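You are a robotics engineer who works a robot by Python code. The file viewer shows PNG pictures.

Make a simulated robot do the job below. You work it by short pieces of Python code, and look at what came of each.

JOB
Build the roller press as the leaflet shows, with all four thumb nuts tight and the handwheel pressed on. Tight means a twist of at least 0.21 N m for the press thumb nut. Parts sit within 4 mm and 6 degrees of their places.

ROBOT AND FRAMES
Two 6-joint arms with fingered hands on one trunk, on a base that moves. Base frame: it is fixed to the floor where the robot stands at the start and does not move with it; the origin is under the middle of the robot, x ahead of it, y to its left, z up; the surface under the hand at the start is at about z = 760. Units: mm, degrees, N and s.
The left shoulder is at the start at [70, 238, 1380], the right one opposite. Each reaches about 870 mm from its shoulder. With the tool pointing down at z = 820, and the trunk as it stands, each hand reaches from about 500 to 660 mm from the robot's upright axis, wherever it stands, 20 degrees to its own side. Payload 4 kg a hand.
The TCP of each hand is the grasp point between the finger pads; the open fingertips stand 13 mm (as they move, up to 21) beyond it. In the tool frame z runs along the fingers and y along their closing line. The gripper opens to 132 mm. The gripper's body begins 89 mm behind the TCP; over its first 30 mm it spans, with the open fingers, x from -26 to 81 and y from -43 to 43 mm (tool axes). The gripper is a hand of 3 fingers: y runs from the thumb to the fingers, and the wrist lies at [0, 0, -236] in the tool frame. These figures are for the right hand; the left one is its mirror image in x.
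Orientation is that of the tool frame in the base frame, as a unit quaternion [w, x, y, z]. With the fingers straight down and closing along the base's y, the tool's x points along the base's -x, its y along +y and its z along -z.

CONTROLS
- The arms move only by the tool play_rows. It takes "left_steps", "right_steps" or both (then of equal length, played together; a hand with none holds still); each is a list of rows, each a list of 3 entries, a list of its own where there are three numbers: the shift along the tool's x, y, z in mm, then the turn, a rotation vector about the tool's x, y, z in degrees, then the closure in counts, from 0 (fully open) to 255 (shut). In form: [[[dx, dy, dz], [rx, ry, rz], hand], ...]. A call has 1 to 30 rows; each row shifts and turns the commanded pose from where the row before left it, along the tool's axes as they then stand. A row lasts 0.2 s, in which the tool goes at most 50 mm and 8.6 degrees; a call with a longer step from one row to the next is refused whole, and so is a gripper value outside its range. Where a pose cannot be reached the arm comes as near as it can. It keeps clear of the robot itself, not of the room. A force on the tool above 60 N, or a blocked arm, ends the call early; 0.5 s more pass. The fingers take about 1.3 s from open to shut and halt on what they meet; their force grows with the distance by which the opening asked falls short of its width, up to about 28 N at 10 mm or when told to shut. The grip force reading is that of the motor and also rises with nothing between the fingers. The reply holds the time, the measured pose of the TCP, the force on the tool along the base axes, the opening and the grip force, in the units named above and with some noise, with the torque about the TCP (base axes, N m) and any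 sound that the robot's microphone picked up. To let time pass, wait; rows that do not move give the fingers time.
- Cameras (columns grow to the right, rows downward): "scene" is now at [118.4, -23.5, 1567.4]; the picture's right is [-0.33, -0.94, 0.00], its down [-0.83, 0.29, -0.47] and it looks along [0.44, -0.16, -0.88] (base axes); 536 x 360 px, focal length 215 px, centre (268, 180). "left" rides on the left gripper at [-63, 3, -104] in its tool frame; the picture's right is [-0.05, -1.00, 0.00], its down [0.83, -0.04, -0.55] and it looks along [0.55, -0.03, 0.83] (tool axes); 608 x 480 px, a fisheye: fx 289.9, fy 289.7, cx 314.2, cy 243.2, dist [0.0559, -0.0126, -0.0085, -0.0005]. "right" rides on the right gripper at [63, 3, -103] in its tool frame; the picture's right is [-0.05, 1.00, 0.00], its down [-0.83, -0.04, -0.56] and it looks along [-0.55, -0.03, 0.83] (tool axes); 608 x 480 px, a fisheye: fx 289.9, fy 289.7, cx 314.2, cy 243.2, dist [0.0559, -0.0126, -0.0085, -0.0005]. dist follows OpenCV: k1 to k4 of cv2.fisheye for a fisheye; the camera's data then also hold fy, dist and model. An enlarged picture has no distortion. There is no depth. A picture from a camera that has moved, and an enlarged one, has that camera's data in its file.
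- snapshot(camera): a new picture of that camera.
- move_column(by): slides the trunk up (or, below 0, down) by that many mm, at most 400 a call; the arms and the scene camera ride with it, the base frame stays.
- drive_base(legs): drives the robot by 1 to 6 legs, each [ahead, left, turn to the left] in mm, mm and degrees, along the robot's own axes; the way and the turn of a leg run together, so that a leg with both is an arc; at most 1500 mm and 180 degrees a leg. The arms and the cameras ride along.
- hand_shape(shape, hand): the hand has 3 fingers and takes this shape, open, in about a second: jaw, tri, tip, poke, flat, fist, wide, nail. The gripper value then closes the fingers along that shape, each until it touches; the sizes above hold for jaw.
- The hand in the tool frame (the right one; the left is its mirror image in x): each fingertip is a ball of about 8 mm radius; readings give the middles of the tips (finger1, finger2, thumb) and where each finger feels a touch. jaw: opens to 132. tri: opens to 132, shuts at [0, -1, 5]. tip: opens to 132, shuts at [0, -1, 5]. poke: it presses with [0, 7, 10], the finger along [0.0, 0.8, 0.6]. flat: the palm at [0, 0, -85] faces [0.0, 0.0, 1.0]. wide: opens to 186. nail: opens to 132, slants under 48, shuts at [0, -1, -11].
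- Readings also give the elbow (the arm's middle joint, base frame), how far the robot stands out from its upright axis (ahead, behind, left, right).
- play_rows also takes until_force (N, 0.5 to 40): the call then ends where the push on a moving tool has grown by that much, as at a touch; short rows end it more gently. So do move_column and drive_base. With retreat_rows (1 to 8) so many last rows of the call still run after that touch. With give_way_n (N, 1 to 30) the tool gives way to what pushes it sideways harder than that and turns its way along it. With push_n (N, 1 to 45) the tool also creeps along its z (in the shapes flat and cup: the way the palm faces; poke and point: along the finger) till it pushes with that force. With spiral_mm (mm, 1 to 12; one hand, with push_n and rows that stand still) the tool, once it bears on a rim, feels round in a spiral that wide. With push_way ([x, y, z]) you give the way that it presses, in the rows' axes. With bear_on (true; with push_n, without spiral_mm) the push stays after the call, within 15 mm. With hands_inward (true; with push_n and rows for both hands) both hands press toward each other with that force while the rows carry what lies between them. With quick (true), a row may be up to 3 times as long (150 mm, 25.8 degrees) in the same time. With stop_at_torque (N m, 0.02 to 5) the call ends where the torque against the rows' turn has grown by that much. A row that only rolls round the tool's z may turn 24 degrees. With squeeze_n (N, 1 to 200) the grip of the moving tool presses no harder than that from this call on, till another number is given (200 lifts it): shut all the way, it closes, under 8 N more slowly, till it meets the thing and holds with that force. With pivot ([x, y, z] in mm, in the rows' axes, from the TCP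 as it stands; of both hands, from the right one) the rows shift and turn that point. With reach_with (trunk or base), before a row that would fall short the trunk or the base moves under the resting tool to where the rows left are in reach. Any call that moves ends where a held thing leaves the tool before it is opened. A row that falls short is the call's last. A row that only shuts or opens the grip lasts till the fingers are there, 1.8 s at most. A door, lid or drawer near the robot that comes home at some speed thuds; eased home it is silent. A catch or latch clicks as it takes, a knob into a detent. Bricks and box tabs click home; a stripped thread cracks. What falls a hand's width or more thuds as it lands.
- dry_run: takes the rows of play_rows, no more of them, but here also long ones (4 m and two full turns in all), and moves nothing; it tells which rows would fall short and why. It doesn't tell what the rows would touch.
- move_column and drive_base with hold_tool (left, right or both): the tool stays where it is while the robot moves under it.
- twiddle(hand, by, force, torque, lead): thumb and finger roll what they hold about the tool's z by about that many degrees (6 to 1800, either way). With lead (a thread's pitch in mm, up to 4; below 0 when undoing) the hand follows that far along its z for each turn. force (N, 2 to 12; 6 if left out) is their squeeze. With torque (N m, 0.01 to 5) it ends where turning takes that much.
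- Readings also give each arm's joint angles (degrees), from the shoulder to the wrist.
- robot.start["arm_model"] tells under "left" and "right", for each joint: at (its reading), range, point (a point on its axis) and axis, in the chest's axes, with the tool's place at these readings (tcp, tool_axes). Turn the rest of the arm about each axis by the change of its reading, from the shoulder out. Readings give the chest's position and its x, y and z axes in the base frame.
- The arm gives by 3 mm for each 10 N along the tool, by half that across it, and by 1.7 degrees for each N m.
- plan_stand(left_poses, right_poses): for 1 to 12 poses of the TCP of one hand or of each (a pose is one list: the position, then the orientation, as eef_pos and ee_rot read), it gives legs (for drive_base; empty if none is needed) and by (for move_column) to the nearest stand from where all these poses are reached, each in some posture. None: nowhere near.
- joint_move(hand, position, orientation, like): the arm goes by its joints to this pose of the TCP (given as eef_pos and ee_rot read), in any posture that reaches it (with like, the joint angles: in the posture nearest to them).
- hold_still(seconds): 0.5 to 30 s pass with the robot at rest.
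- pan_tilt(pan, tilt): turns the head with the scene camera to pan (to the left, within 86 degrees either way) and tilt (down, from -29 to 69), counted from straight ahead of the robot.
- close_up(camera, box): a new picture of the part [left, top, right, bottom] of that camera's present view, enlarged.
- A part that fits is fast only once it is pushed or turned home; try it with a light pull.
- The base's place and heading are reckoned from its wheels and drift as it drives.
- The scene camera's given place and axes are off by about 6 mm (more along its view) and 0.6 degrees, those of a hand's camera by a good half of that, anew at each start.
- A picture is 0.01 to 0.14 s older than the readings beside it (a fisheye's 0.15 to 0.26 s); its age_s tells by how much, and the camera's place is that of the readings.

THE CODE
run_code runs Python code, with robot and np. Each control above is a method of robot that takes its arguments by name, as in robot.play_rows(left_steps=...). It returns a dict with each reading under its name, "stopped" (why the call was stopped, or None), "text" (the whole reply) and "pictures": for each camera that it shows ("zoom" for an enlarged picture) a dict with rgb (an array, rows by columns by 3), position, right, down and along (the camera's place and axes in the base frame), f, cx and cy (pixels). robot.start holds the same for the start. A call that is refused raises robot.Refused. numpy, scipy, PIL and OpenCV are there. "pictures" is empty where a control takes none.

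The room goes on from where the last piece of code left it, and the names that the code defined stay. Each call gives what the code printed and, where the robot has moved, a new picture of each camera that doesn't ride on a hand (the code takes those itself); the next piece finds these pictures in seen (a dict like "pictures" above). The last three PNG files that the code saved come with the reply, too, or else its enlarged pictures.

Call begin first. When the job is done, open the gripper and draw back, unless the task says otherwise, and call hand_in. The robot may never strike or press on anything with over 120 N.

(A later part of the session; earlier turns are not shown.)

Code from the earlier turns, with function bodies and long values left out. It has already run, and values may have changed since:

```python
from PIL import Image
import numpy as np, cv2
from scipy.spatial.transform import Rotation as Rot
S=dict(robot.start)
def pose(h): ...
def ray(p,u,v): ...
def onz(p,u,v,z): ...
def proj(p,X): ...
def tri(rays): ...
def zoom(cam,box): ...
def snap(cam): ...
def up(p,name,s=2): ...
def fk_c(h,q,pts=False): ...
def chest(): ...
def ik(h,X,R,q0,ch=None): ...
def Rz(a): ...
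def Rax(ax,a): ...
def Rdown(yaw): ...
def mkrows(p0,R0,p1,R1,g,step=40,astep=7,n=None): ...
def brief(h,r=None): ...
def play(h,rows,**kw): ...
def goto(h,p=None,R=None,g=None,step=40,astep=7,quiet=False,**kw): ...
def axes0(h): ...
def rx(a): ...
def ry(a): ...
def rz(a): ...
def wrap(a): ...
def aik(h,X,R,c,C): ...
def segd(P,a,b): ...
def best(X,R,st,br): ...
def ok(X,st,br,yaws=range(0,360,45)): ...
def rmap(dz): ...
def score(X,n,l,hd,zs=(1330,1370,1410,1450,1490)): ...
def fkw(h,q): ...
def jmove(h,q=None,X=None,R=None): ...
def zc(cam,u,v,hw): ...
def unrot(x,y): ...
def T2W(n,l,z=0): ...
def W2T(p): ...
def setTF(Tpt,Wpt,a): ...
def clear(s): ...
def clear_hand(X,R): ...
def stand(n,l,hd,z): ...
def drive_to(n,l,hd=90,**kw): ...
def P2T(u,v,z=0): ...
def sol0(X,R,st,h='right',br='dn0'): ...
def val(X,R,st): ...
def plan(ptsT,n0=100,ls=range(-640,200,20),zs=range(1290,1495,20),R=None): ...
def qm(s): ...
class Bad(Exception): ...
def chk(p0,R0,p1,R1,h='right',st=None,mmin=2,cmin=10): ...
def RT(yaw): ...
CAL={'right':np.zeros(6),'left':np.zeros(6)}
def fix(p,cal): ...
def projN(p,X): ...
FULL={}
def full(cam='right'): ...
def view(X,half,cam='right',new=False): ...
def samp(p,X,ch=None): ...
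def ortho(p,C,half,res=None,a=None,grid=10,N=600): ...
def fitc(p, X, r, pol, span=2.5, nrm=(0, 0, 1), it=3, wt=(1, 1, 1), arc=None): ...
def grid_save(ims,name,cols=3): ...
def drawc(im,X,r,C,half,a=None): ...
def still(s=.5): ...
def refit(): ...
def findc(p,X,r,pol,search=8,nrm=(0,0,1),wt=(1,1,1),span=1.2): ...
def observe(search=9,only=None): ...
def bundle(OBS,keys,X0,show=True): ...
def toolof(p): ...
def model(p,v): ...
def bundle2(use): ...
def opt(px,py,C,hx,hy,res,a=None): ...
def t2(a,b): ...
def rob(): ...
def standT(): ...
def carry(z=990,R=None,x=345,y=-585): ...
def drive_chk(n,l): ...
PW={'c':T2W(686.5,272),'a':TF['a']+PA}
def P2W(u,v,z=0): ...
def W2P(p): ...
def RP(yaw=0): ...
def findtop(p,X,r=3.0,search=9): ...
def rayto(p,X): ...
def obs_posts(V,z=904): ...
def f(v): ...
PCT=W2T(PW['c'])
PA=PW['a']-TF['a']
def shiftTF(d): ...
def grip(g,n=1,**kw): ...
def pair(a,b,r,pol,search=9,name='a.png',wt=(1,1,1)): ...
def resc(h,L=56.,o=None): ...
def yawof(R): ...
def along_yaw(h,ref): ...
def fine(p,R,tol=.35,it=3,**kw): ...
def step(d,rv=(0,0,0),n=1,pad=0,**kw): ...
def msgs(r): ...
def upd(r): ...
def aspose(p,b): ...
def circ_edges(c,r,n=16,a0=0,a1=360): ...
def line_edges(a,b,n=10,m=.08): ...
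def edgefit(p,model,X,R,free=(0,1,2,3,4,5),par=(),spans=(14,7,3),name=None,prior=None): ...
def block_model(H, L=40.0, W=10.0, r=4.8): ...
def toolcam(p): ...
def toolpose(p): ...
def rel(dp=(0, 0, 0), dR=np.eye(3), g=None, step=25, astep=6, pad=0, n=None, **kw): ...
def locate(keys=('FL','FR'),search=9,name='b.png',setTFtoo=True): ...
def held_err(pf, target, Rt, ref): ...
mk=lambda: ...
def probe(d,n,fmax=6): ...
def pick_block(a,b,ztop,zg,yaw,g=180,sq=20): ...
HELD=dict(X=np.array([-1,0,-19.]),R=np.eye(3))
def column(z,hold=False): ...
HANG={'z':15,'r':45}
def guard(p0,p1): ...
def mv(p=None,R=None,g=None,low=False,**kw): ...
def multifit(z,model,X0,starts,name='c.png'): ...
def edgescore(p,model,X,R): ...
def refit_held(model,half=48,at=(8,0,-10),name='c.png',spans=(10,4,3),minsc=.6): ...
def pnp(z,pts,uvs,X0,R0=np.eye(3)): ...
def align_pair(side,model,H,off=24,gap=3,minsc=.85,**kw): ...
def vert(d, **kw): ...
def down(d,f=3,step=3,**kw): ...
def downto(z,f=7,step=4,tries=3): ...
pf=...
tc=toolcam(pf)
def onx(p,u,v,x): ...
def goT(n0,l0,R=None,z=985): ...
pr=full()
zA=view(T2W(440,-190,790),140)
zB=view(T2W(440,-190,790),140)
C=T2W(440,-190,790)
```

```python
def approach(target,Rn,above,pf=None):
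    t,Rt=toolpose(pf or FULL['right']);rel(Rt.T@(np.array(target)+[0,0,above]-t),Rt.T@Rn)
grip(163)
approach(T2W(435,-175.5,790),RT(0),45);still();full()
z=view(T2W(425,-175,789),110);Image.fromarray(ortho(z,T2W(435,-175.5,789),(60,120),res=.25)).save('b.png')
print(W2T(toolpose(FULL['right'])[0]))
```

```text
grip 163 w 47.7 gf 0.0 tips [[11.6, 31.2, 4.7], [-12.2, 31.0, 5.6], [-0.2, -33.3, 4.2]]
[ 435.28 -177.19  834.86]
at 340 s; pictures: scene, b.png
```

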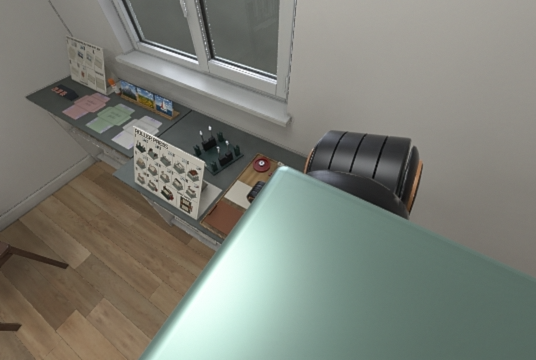

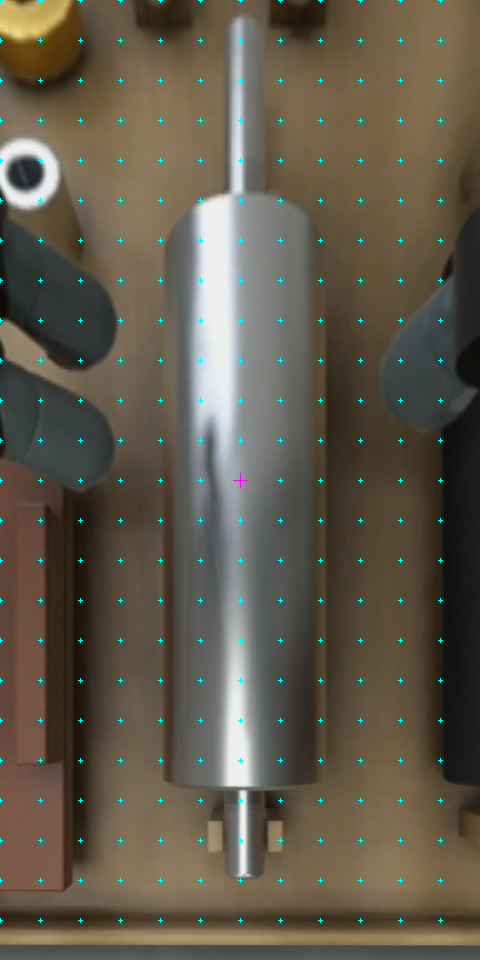

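```python
rel((0,.5,0))
down(45,4,5)
if not S['stopped']:
    grip(255,squeeze_n=24);still();print(S.get('right_touch'))
    vert(-20,step=5);vert(-80);still();brief('right');print(S['right_mean force'])
    pf=full();up(pf,'a.png')
```

```text
! stopped in row 10 (right hand): the force on the tool changed by as much as was asked; the commanded pose now lies on the row's line, as far along as the tool got
right t 343.4 pos [ 350.3 -295.6  796.4] yaw -18.2 z [-0.002, 0.002, -1.0] F [-0.5, 0.1, -0.1] T [0.04, 0.03, -0.01] w 48.0 gf 0.1 stop stopped in row 10 (right hand): the force on the tool changed by as much as was asked; the commanded pose now lies on the row's line, as far along as the tool got
at 343 s; pictures: scene
```

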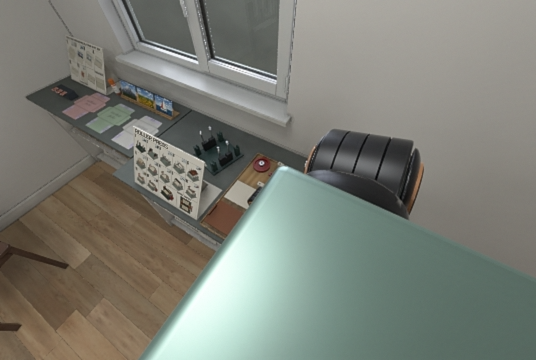

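```python
print(S.get('right_touch'),S['right_fingertips'],S['right_joint angles']);still();print(S.get('right_touch'),S['right_mean force'],S['right_eef_pos'])
pf=full();up(pf,'a.png')
```

```text
[[13.9, 44.2, -1.9], None, None] [[12.3, 32.2, 5.4], [-12.1, 31.9, 5.6], [-0.2, -33.3, 4.2]] [-14.1, 19.8, 0.0, 78.9, 21.3, -65.3, -4.4]
[[14.1, 45.1, -2.4], None, None] [0.5, -0.14, 0.28] [350.1, -295.7, 796.6]
at 344 s; pictures: scene, a.png
```

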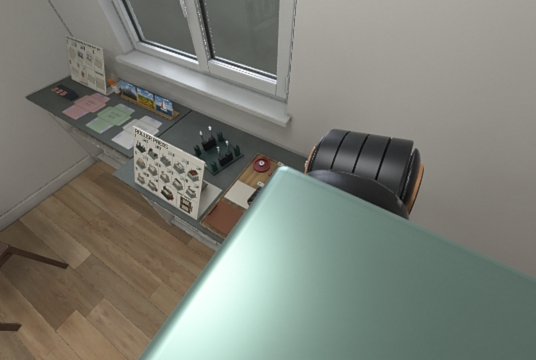

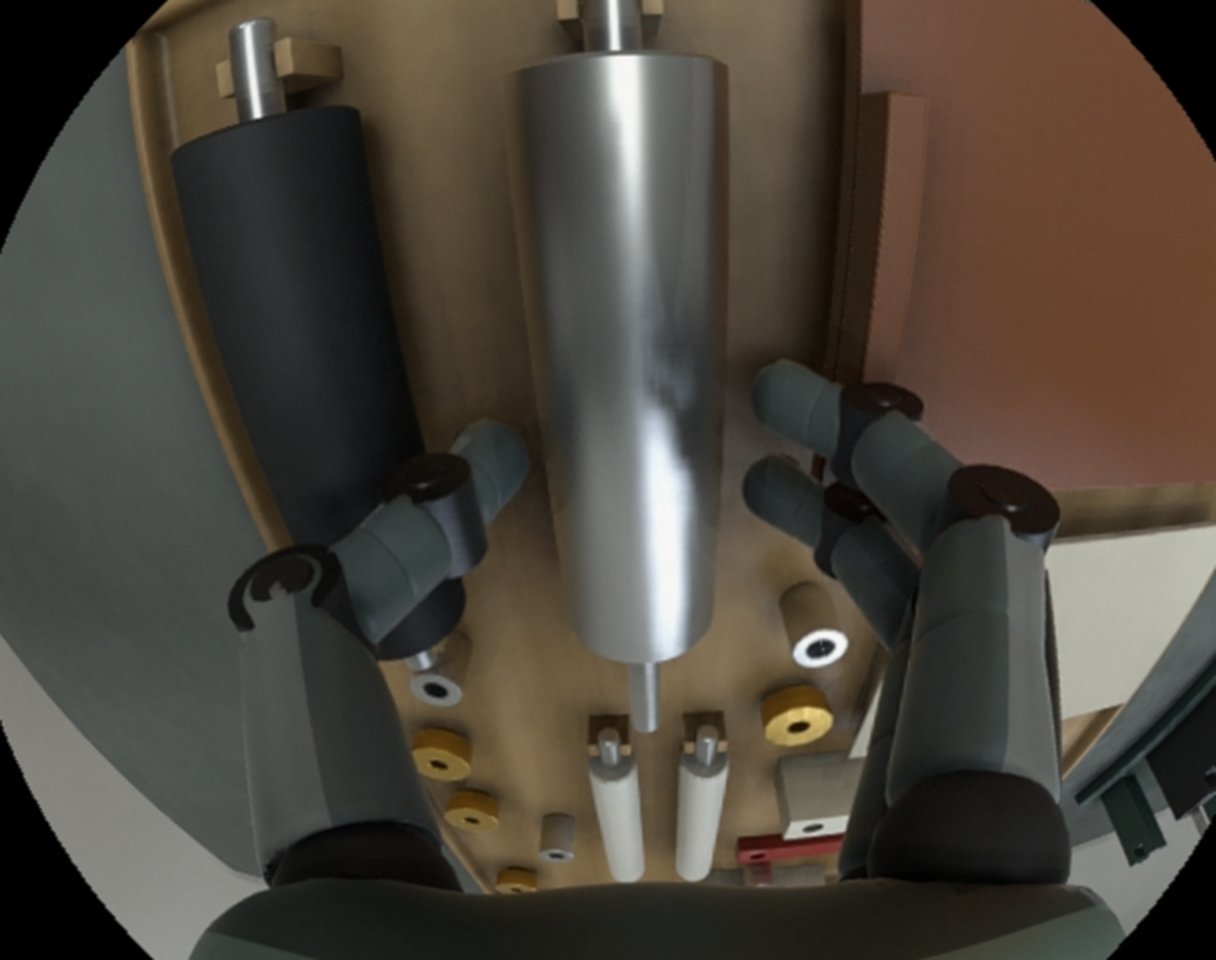

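```python
vert(-6);rel((-8,-.5,0));grip(170)
down(12.5,4,3)
print(S.get('right_touch'))
if not S['stopped']:
    grip(255,squeeze_n=26);still();print(S.get('right_touch'))
    vert(-20,step=5);vert(-80);still();brief('right');print(S['right_mean force'])
    pf=full();up(pf,'a.png')
```

```text
grip 170 w 43.6 gf 0.0 tips [[11.7, 29.9, 6.3], [-12.0, 29.5, 4.8], [-0.2, -30.8, 3.9]]
right t 347.5 pos [ 356.8 -299.5  790.3] yaw -18.2 z [0.0, 0.0, -1.0] F [1.5, -0.3, 0.1] T [-0.05, -0.01, 0.01] w 43.6 gf 0.0 stop None
None
grip 255 w 33.1 gf 25.8 tips [[11.9, 24.7, 5.9], [-11.7, 25.2, 5.6], [-0.6, -25.6, 3.9]]
[[11.5, 19.3, 3.9], [-12.1, 18.6, 4.8], [-0.5, -20.5, 2.8]]
right t 351.9 pos [ 358.2 -299.9  891.5] yaw -18.2 z [0.002, -0.002, -1.0] F [0.5, -1.0, -4.9] T [-0.02, -0.11, 0.02] w 33.5 gf 26.8 stop None
[0.08, -0.25, -4.72]
at 352 s; pictures: scene, a.png
```

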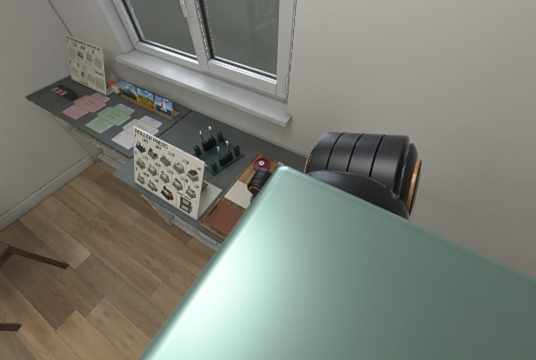

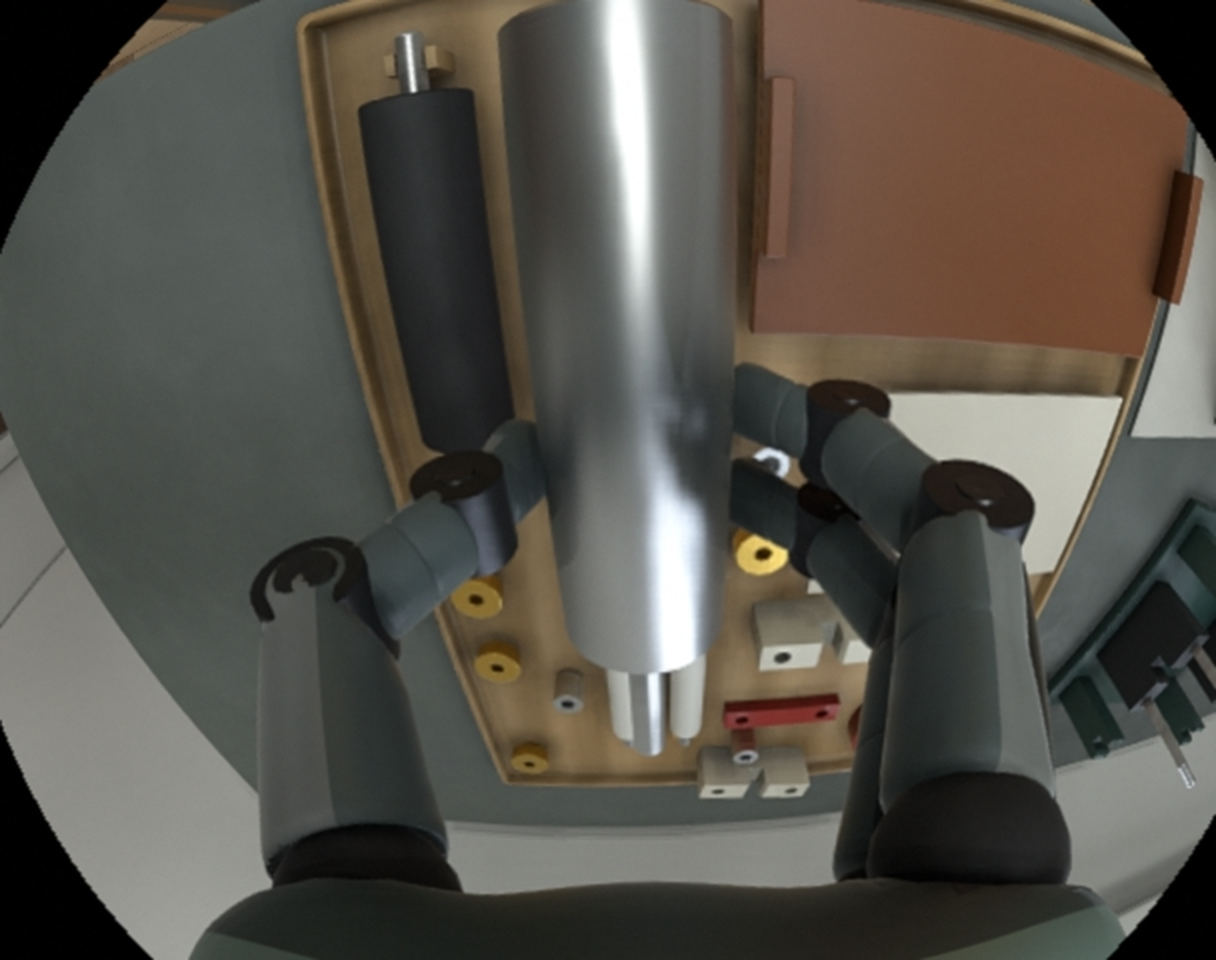

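```python
def sil(cam,r,x0,x1,n=12):
    cy,cz=cam[1],cam[2];D=np.hypot(cy,cz);a0=np.arctan2(cz,cy);da=np.arccos(r/D);E=[]
    for s in(-1,1):
        a=a0+s*da;E+=line_edges((x0,r*np.cos(a),r*np.sin(a)),(x1,r*np.cos(a),r*np.sin(a)),n,.04)
    return E
def arc(cam,r,x,n=12,frac=.85):
    cy,cz=cam[1],cam[2];D=np.hypot(cy,cz);a0=np.arctan2(cz,cy);da=np.arccos(r/D)*frac
    return [(np.array([x,r*np.cos(a),r*np.sin(a)]),np.array([0,-np.sin(a),np.cos(a)])) for a in np.linspace(a0-da,a0+da,n)]
def fit_roller(pf,r,rs,xs_far,xs_near,L=65.,name='c.png',spans=(10,5,3),skip=(-22,26)):
    z=toolcam(pf);X,Rb=HELD['X'],HELD['R']
    for sp in spans:
        cam=Rb.T@(z['position']-X);o=-X[0]
        def model():
            E=sil(cam,r,-L,o+skip[0],8)+sil(cam,r,o+skip[1],L,12)+arc(cam,r,-L)+arc(cam,r,L)
            if xs_far: E+=sil(cam,rs,xs_far[0],xs_far[1],6)+arc(cam,rs,xs_far[0],5,.6)
            if xs_near: E+=sil(cam,rs,*xs_near,5)
            return E
        X,Rb,_,e=edgefit(z,model,X,Rb,free=(0,1,2,4,5),spans=(sp,),name=name)
    sc=edgescore(z,model,X,Rb);print('  roller',X,np.degrees(Rot.from_matrix(Rb).as_rotvec()),round(e,2),'score %.2f'%sc);HELD['X'],HELD['R']=X,Rb;return sc
HELD=dict(X=np.array([17,0,2.]),R=Rax((0,1,0),-1))
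fit_roller(pf,20,5,(-120.5,-100),None)
still(3);pf=full();fit_roller(pf,20,5,(-120.5,-100),None)
```

```text
roller [18.84  0.37  2.6 ] [ 0.   -2.99  0.26] 0.31 score 0.95
  roller [20.11  0.45  1.99] [ 0.   -3.23  0.28] 0.14 score 0.91
at 355 s; pictures: scene, c.png
```

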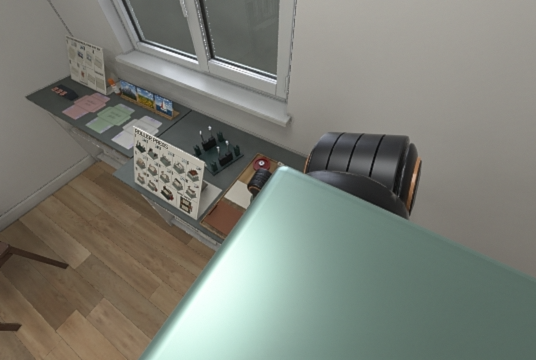

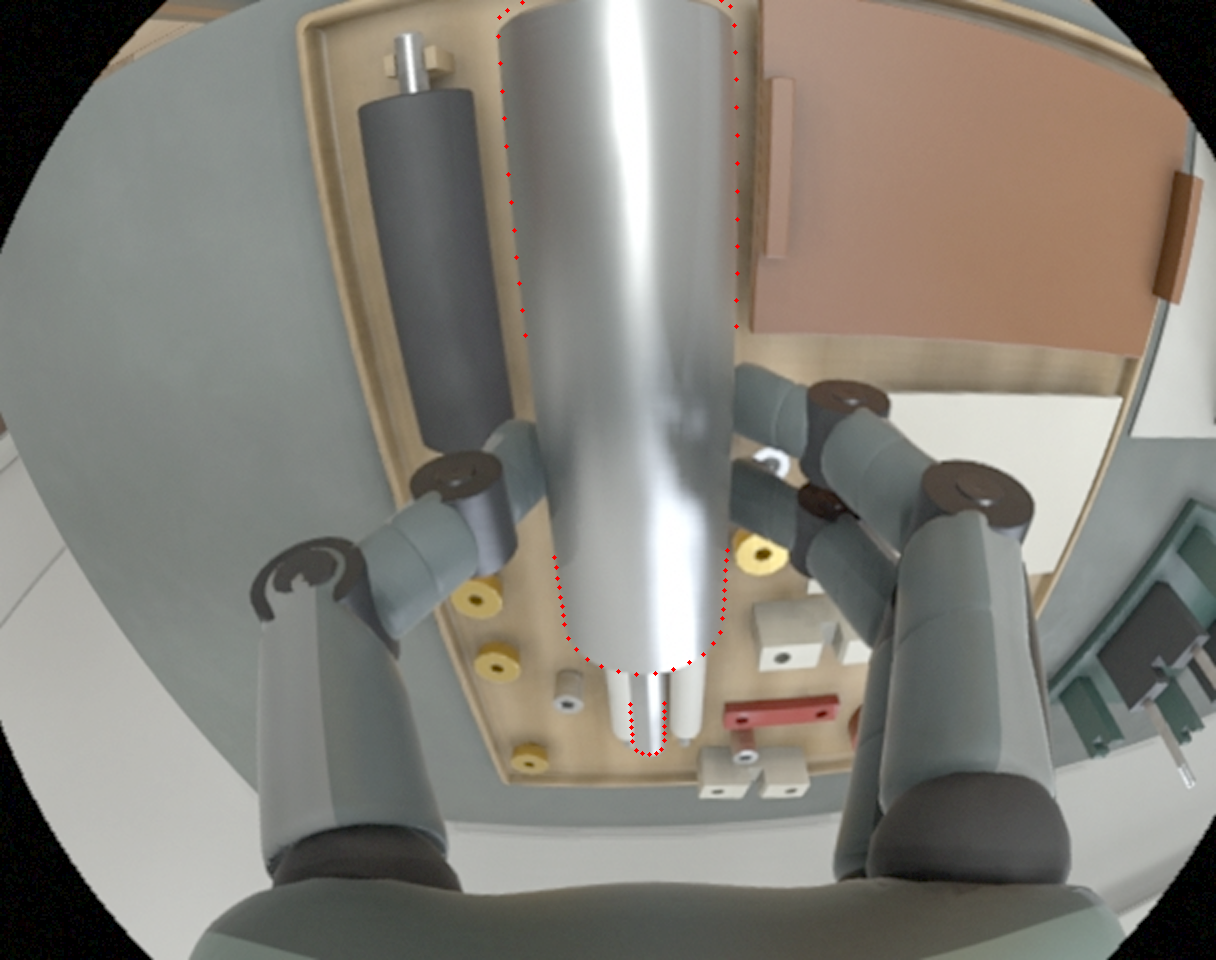

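```python
HELD=dict(X=np.array([18,0.4,2.6]),R=Rax((0,1,0),-3))
fit_roller(pf,20,5,(-120.5,-100),None,L=64.2,name=None)
HANG.update(z=30,r=105)
mv(T2W(480,-150,975),RT(-50),step=30)
carry(990,RP(-90))
drive_chk(92,-130)
mv(P2W(18,0,965),RP(-90));column(1440);still()
pf=full();up(pf,'a.png');fit_roller(pf,20,5,(-120.5,-100),None,L=64.2)
```

```text
roller [19.11  0.41  2.08] [-0.01 -3.11  0.27] 0.08 score 0.99
right t 356.9 pos [ 401.5 -286.5  971.5] yaw -68.4 z [-0.006, -0.001, -1.0] F [-0.2, -0.2, -4.9] T [-0.11, -0.05, 0.02] w 33.5 gf 25.7 stop None
right t 359.6 pos [ 557.8 -320.8  990.5] yaw -123.6 z [0.004, 0.002, -1.0] F [0.3, 0.2, -3.9] T [-0.09, 0.09, 0.0] w 33.5 gf 25.8 stop None
stand [  91.51 -126.96] 89.9 t 362.4 None
right t 363.6 pos [718.   24.4 965. ] yaw -123.7 z [0.001, 0.003, -1.0] F [0.3, -0.8, -5.4] T [-0.11, 0.05, -0.02] w 33.7 gf 25.7 stop None
  roller [18.97  0.39  2.77] [ 0.01 -5.37 -0.12] 0.11 score 0.99
at 366 s; pictures: scene, a.png, c.png
```

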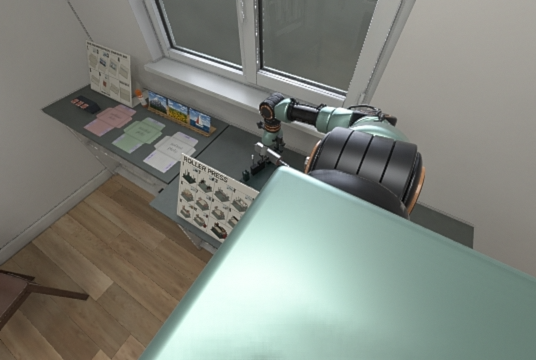

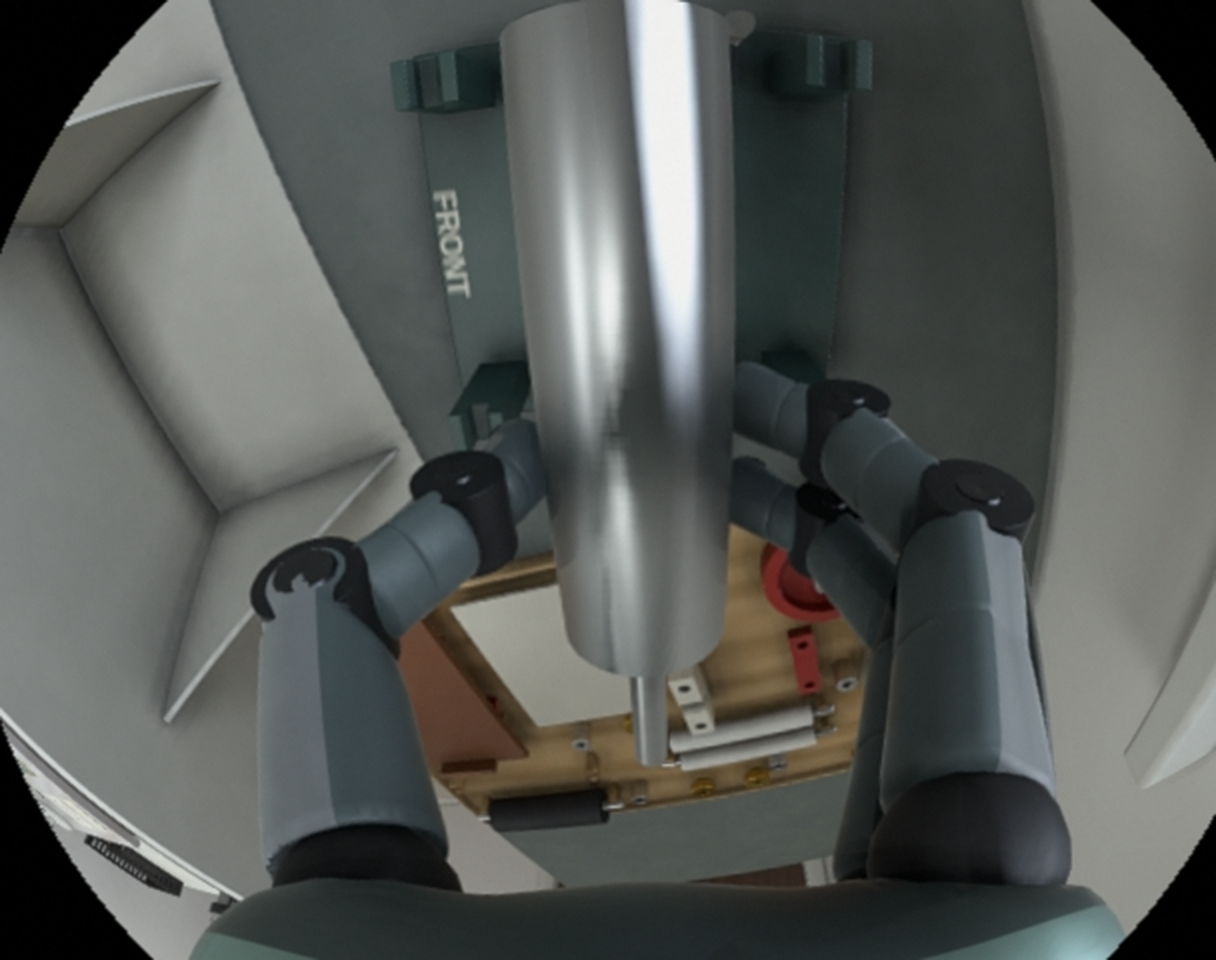

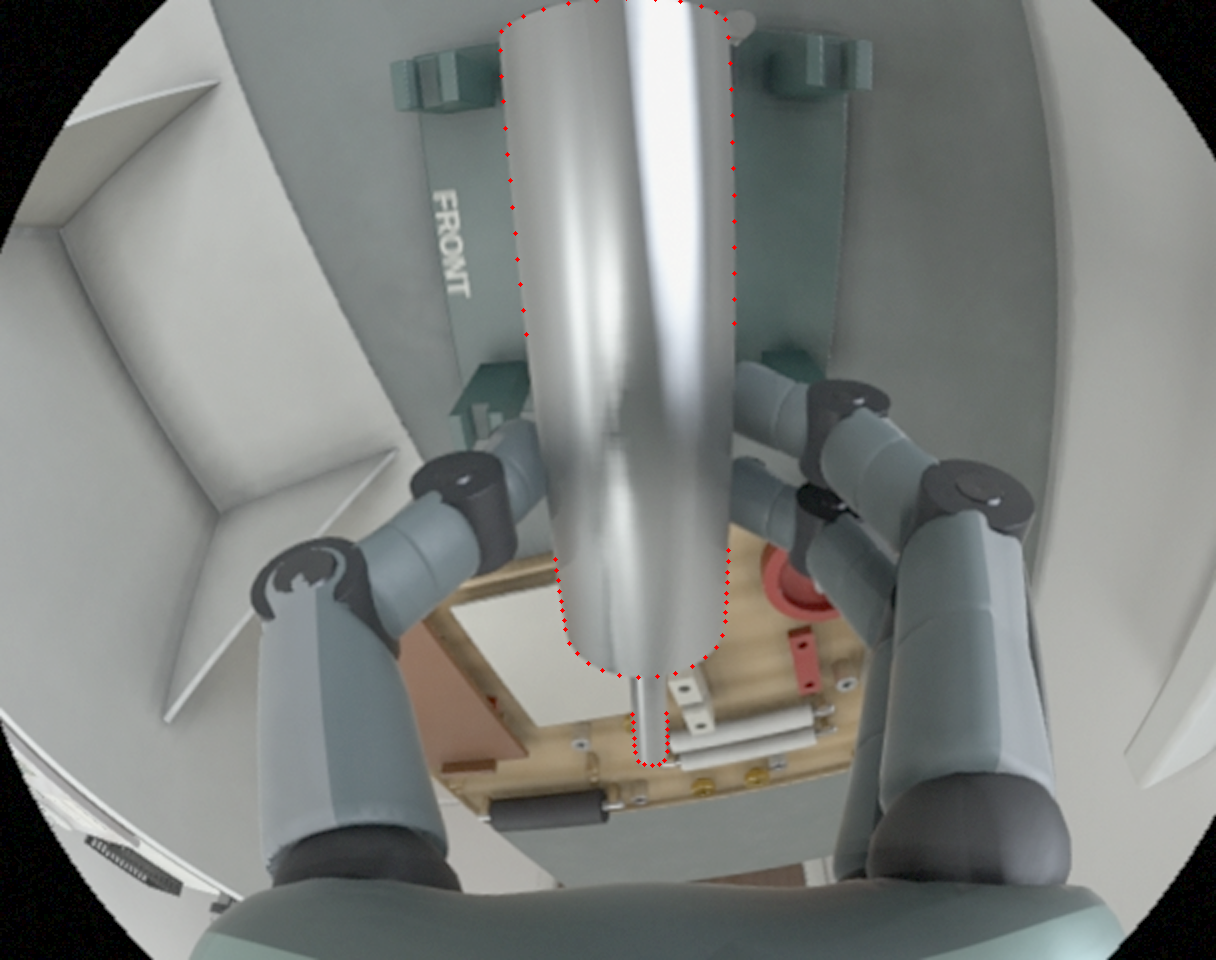

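```python
ZS=837.
def stands_model(which):
    # press frame as (v,-u,z)
    E=[]
    for su,sv in which:
        P=lambda du,dv:(sv*78+dv,-(su*77+du),0)
        for s in(-1,1):
            E+=line_edges(P(-10,s*13),P(10,s*13),8)+line_edges(P(-10,s*7),P(10,s*7),5)
            for t in(-1,1): E+=line_edges(P(t*10,s*7),P(t*10,s*13),3,.2)
    return E
def locate_stands(which,spans=(16,8,4,2.5),name='b.png',minsc=.55):
    pf=full();Cs=np.mean([P2W(su*77,sv*78,ZS) for su,sv in which],0);half=max(np.linalg.norm(P2W(su*77,sv*78,ZS)-Cs) for su,sv in which)+25
    z=view(Cs,half);m=lambda:stands_model(which)
    bst=None
    for d in[(0,0),(4,0),(-4,0),(0,4),(0,-4)]:
        X,R,_,e=edgefit(z,m,P2W(d[0],d[1],ZS),Rz(PW['a']),free=(0,1,2,5),spans=spans,prior=[.02,.02,.3,.3]);sc=edgescore(z,m,X,R)
        if bst is None or sc>bst[0]+.02: bst=(sc,X,R)
    X,R,_,e=edgefit(z,m,bst[1],bst[2],free=(0,1,2,5),spans=(2.5,),name=name);a=np.degrees(np.arctan2(R[1,0],R[0,0]))
    print('  press moved by',W2P(X)[:2],'yaw %.2f'%(a-PW['a']),'stand z %.1f'%X[2],'score %.2f'%bst[0],round(e,2))
    if bst[0]<minsc or abs(X[2]-ZS)>4: raise Bad('stands')
    PW['c']=np.r_[X[:2],0];PW['a']=a;PW['z']=X[2]+908.5-ZS;setTF(PCT,PW['c'],a-PA);return pf
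LEFT=[(-1,-1),(-1,1)]
pf=locate_stands(LEFT)
```

```text
press moved by [-0.36  3.83] yaw -0.37 stand z 839.2 score 1.00 0.29
at 366 s; pictures: b.png
```

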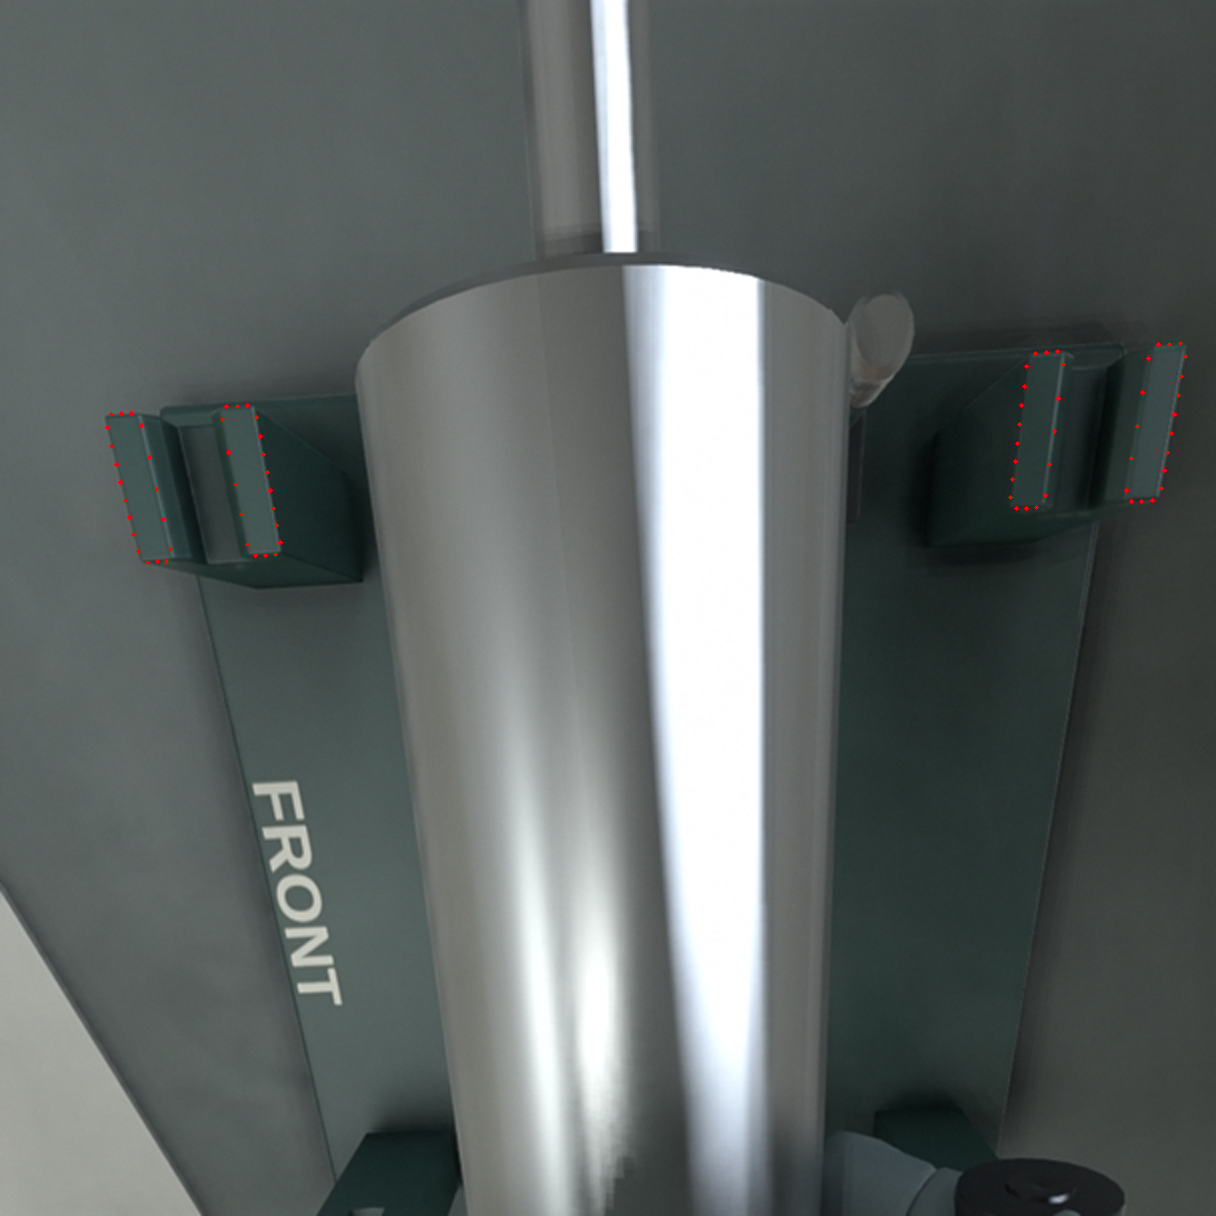

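```python
dp,dR=held_err(pf,P2W(0,0,940),RP(-90),(0,0,0));rel(dp,dR,step=12,astep=2)
down(78,4,6);still()
pf=locate_stands(LEFT);fit_roller(pf,20,5,(-120.5,-100),None,L=64.2)
dp,dR=held_err(pf,P2W(0,0,855),RP(-90),(0,0,0))
```

```text
step [-0.7   2.56 25.46] turn [-0.12  5.14  0.38]
right t 370.5 pos [720.5  22.9 860.7] yaw -123.7 z [0.053, 0.074, -0.996] F [0.2, 0.4, -4.9] T [-0.07, 0.02, -0.01] w 33.7 gf 25.9 stop None
Traceback (most recent call last):
  File "code68", line 4, in <module>
    pf=locate_stands(LEFT);fit_roller(pf,20,5,(-120.5,-100),None,L=64.2)
  File "code67", line 17, in locate_stands
    X,R,_,e=edgefit(z,m,P2W(d[0],d[1],ZS),Rz(PW['a']),free=(0,1,2,5),spans=spans,prior=[.02,.02,.3,.3]);sc=edgescore(z,m,X,R)
            ~~~~~~~^^^^^^^^^^^^^^^^^^^^^^^^^^^^^^^^^^^^^^^^^^^^^^^^^^^^^^^^^^^^^^^^^^^^^^^^^^^^^^^^^^^^
  File "code44", line 8, in edgefit
    X=np.array(X,float);par=np.array(par,float);img=p['rgb'].astype(np.float32);free=list(free)
                                                    ~^^^^^^^
TypeError: 'NoneType' object is not subscriptable
at 371 s; pictures: scene
```

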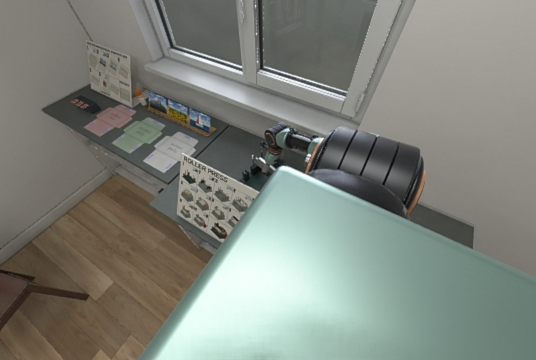

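```python
def view(X,half,cam='right',new=False):
    p=full(cam) if new or cam not in FULL else FULL[cam]
    X=np.array(X,float);u,v=projN(p,X);hw=max(12,290*half/np.linalg.norm(X-p['position']))
    if not(-60<u<668 and -60<v<540): return None
    return fix(zc(cam,np.clip(u,8,600),np.clip(v,8,472),hw),CAL[cam])
pf=full();up(pf,'a.png');fit_roller(pf,20,5,(-120.5,-100),None,L=64.2,name=None)
pf=locate_stands(LEFT)
dp,dR=held_err(pf,P2W(0,0,855),RP(-90),(0,0,0))
```

```text
roller [19.25  0.34  2.98] [ 0.01 -6.35 -0.17] 0.08 score 0.99
  press moved by [2.49 3.86] yaw 0.16 stand z 835.1 score 0.87 0.26
  step [-0.21  2.78  7.18] turn [0.24 1.07 0.27]
at 371 s; pictures: a.png, b.png
```

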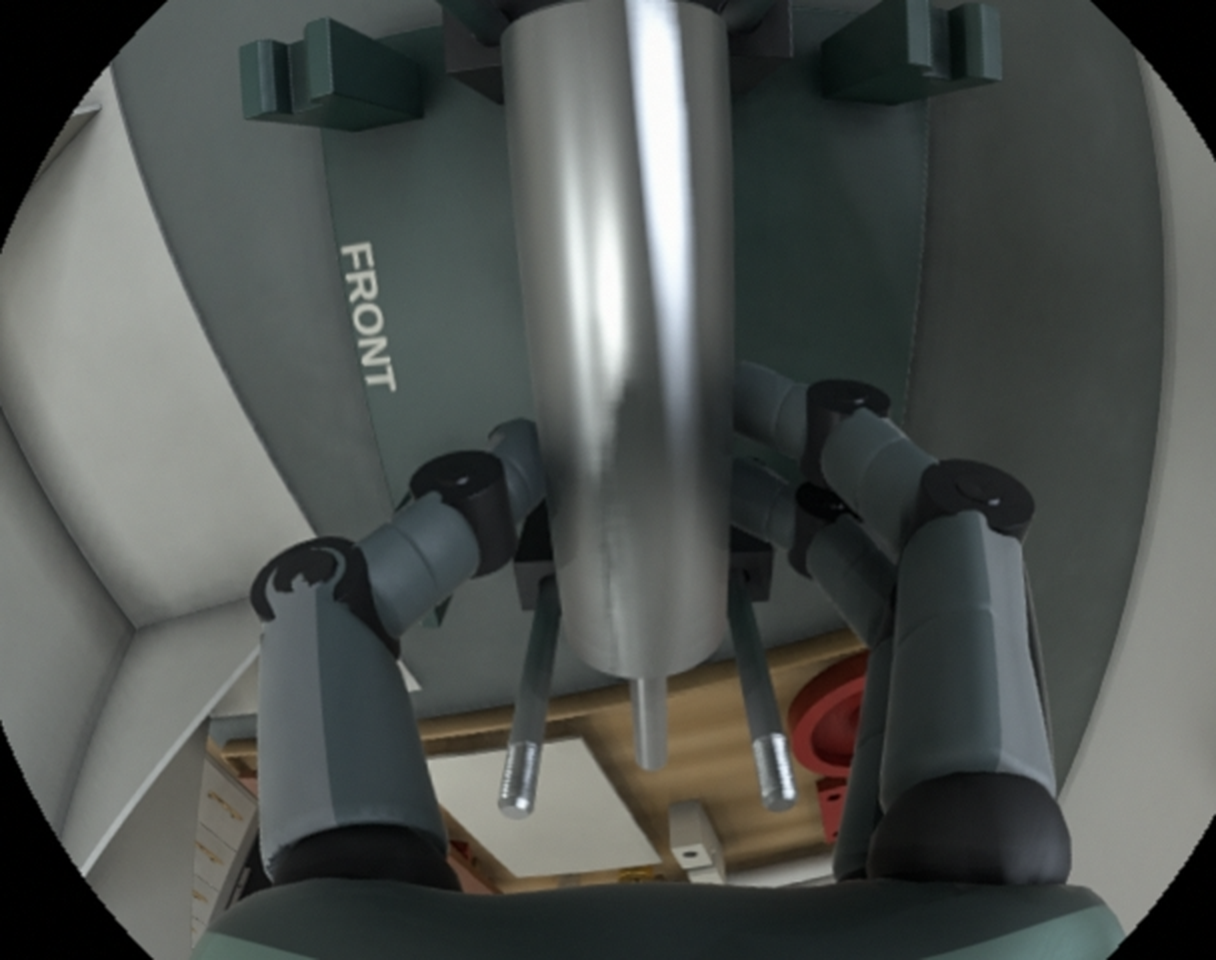

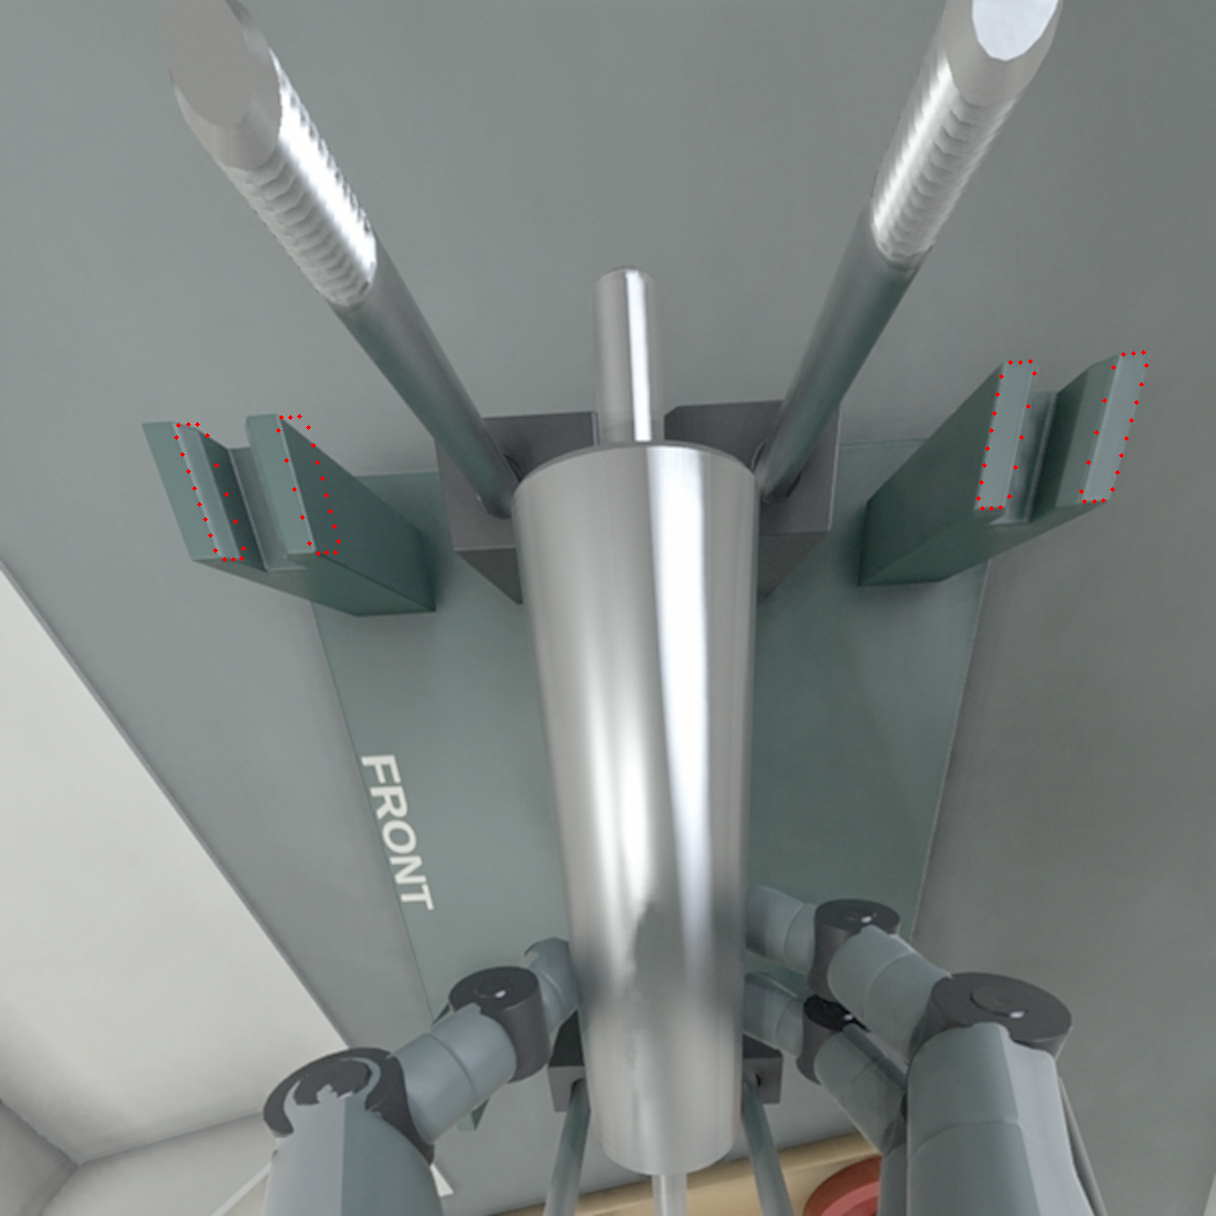

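```python
PW['c']=P2W(-2.49,-3.86,0);PW['a']-=.16;ZS=839.5
pf=locate_stands(LEFT,spans=(8,4,2.5),minsc=.9)
t,R=toolpose(pf);z=view(t+R@[40,0,0],150);fit_roller(z,20,5,None,(72,86),L=64.2,spans=(5,3))
dp,dR=held_err(pf,P2W(0,0,857),RP(-90),(0,0,0))
```

```text
press moved by [4.05 0.84] yaw -0.07 stand z 839.9 score 0.99 0.25
  roller [19.38  0.46  3.12] [ 0.01 -7.08 -0.22] 0.12 score 0.99
  step [-1.74 -0.46  5.14] turn [0.21 1.8  0.56]
at 371 s; pictures: b.png, c.png
```

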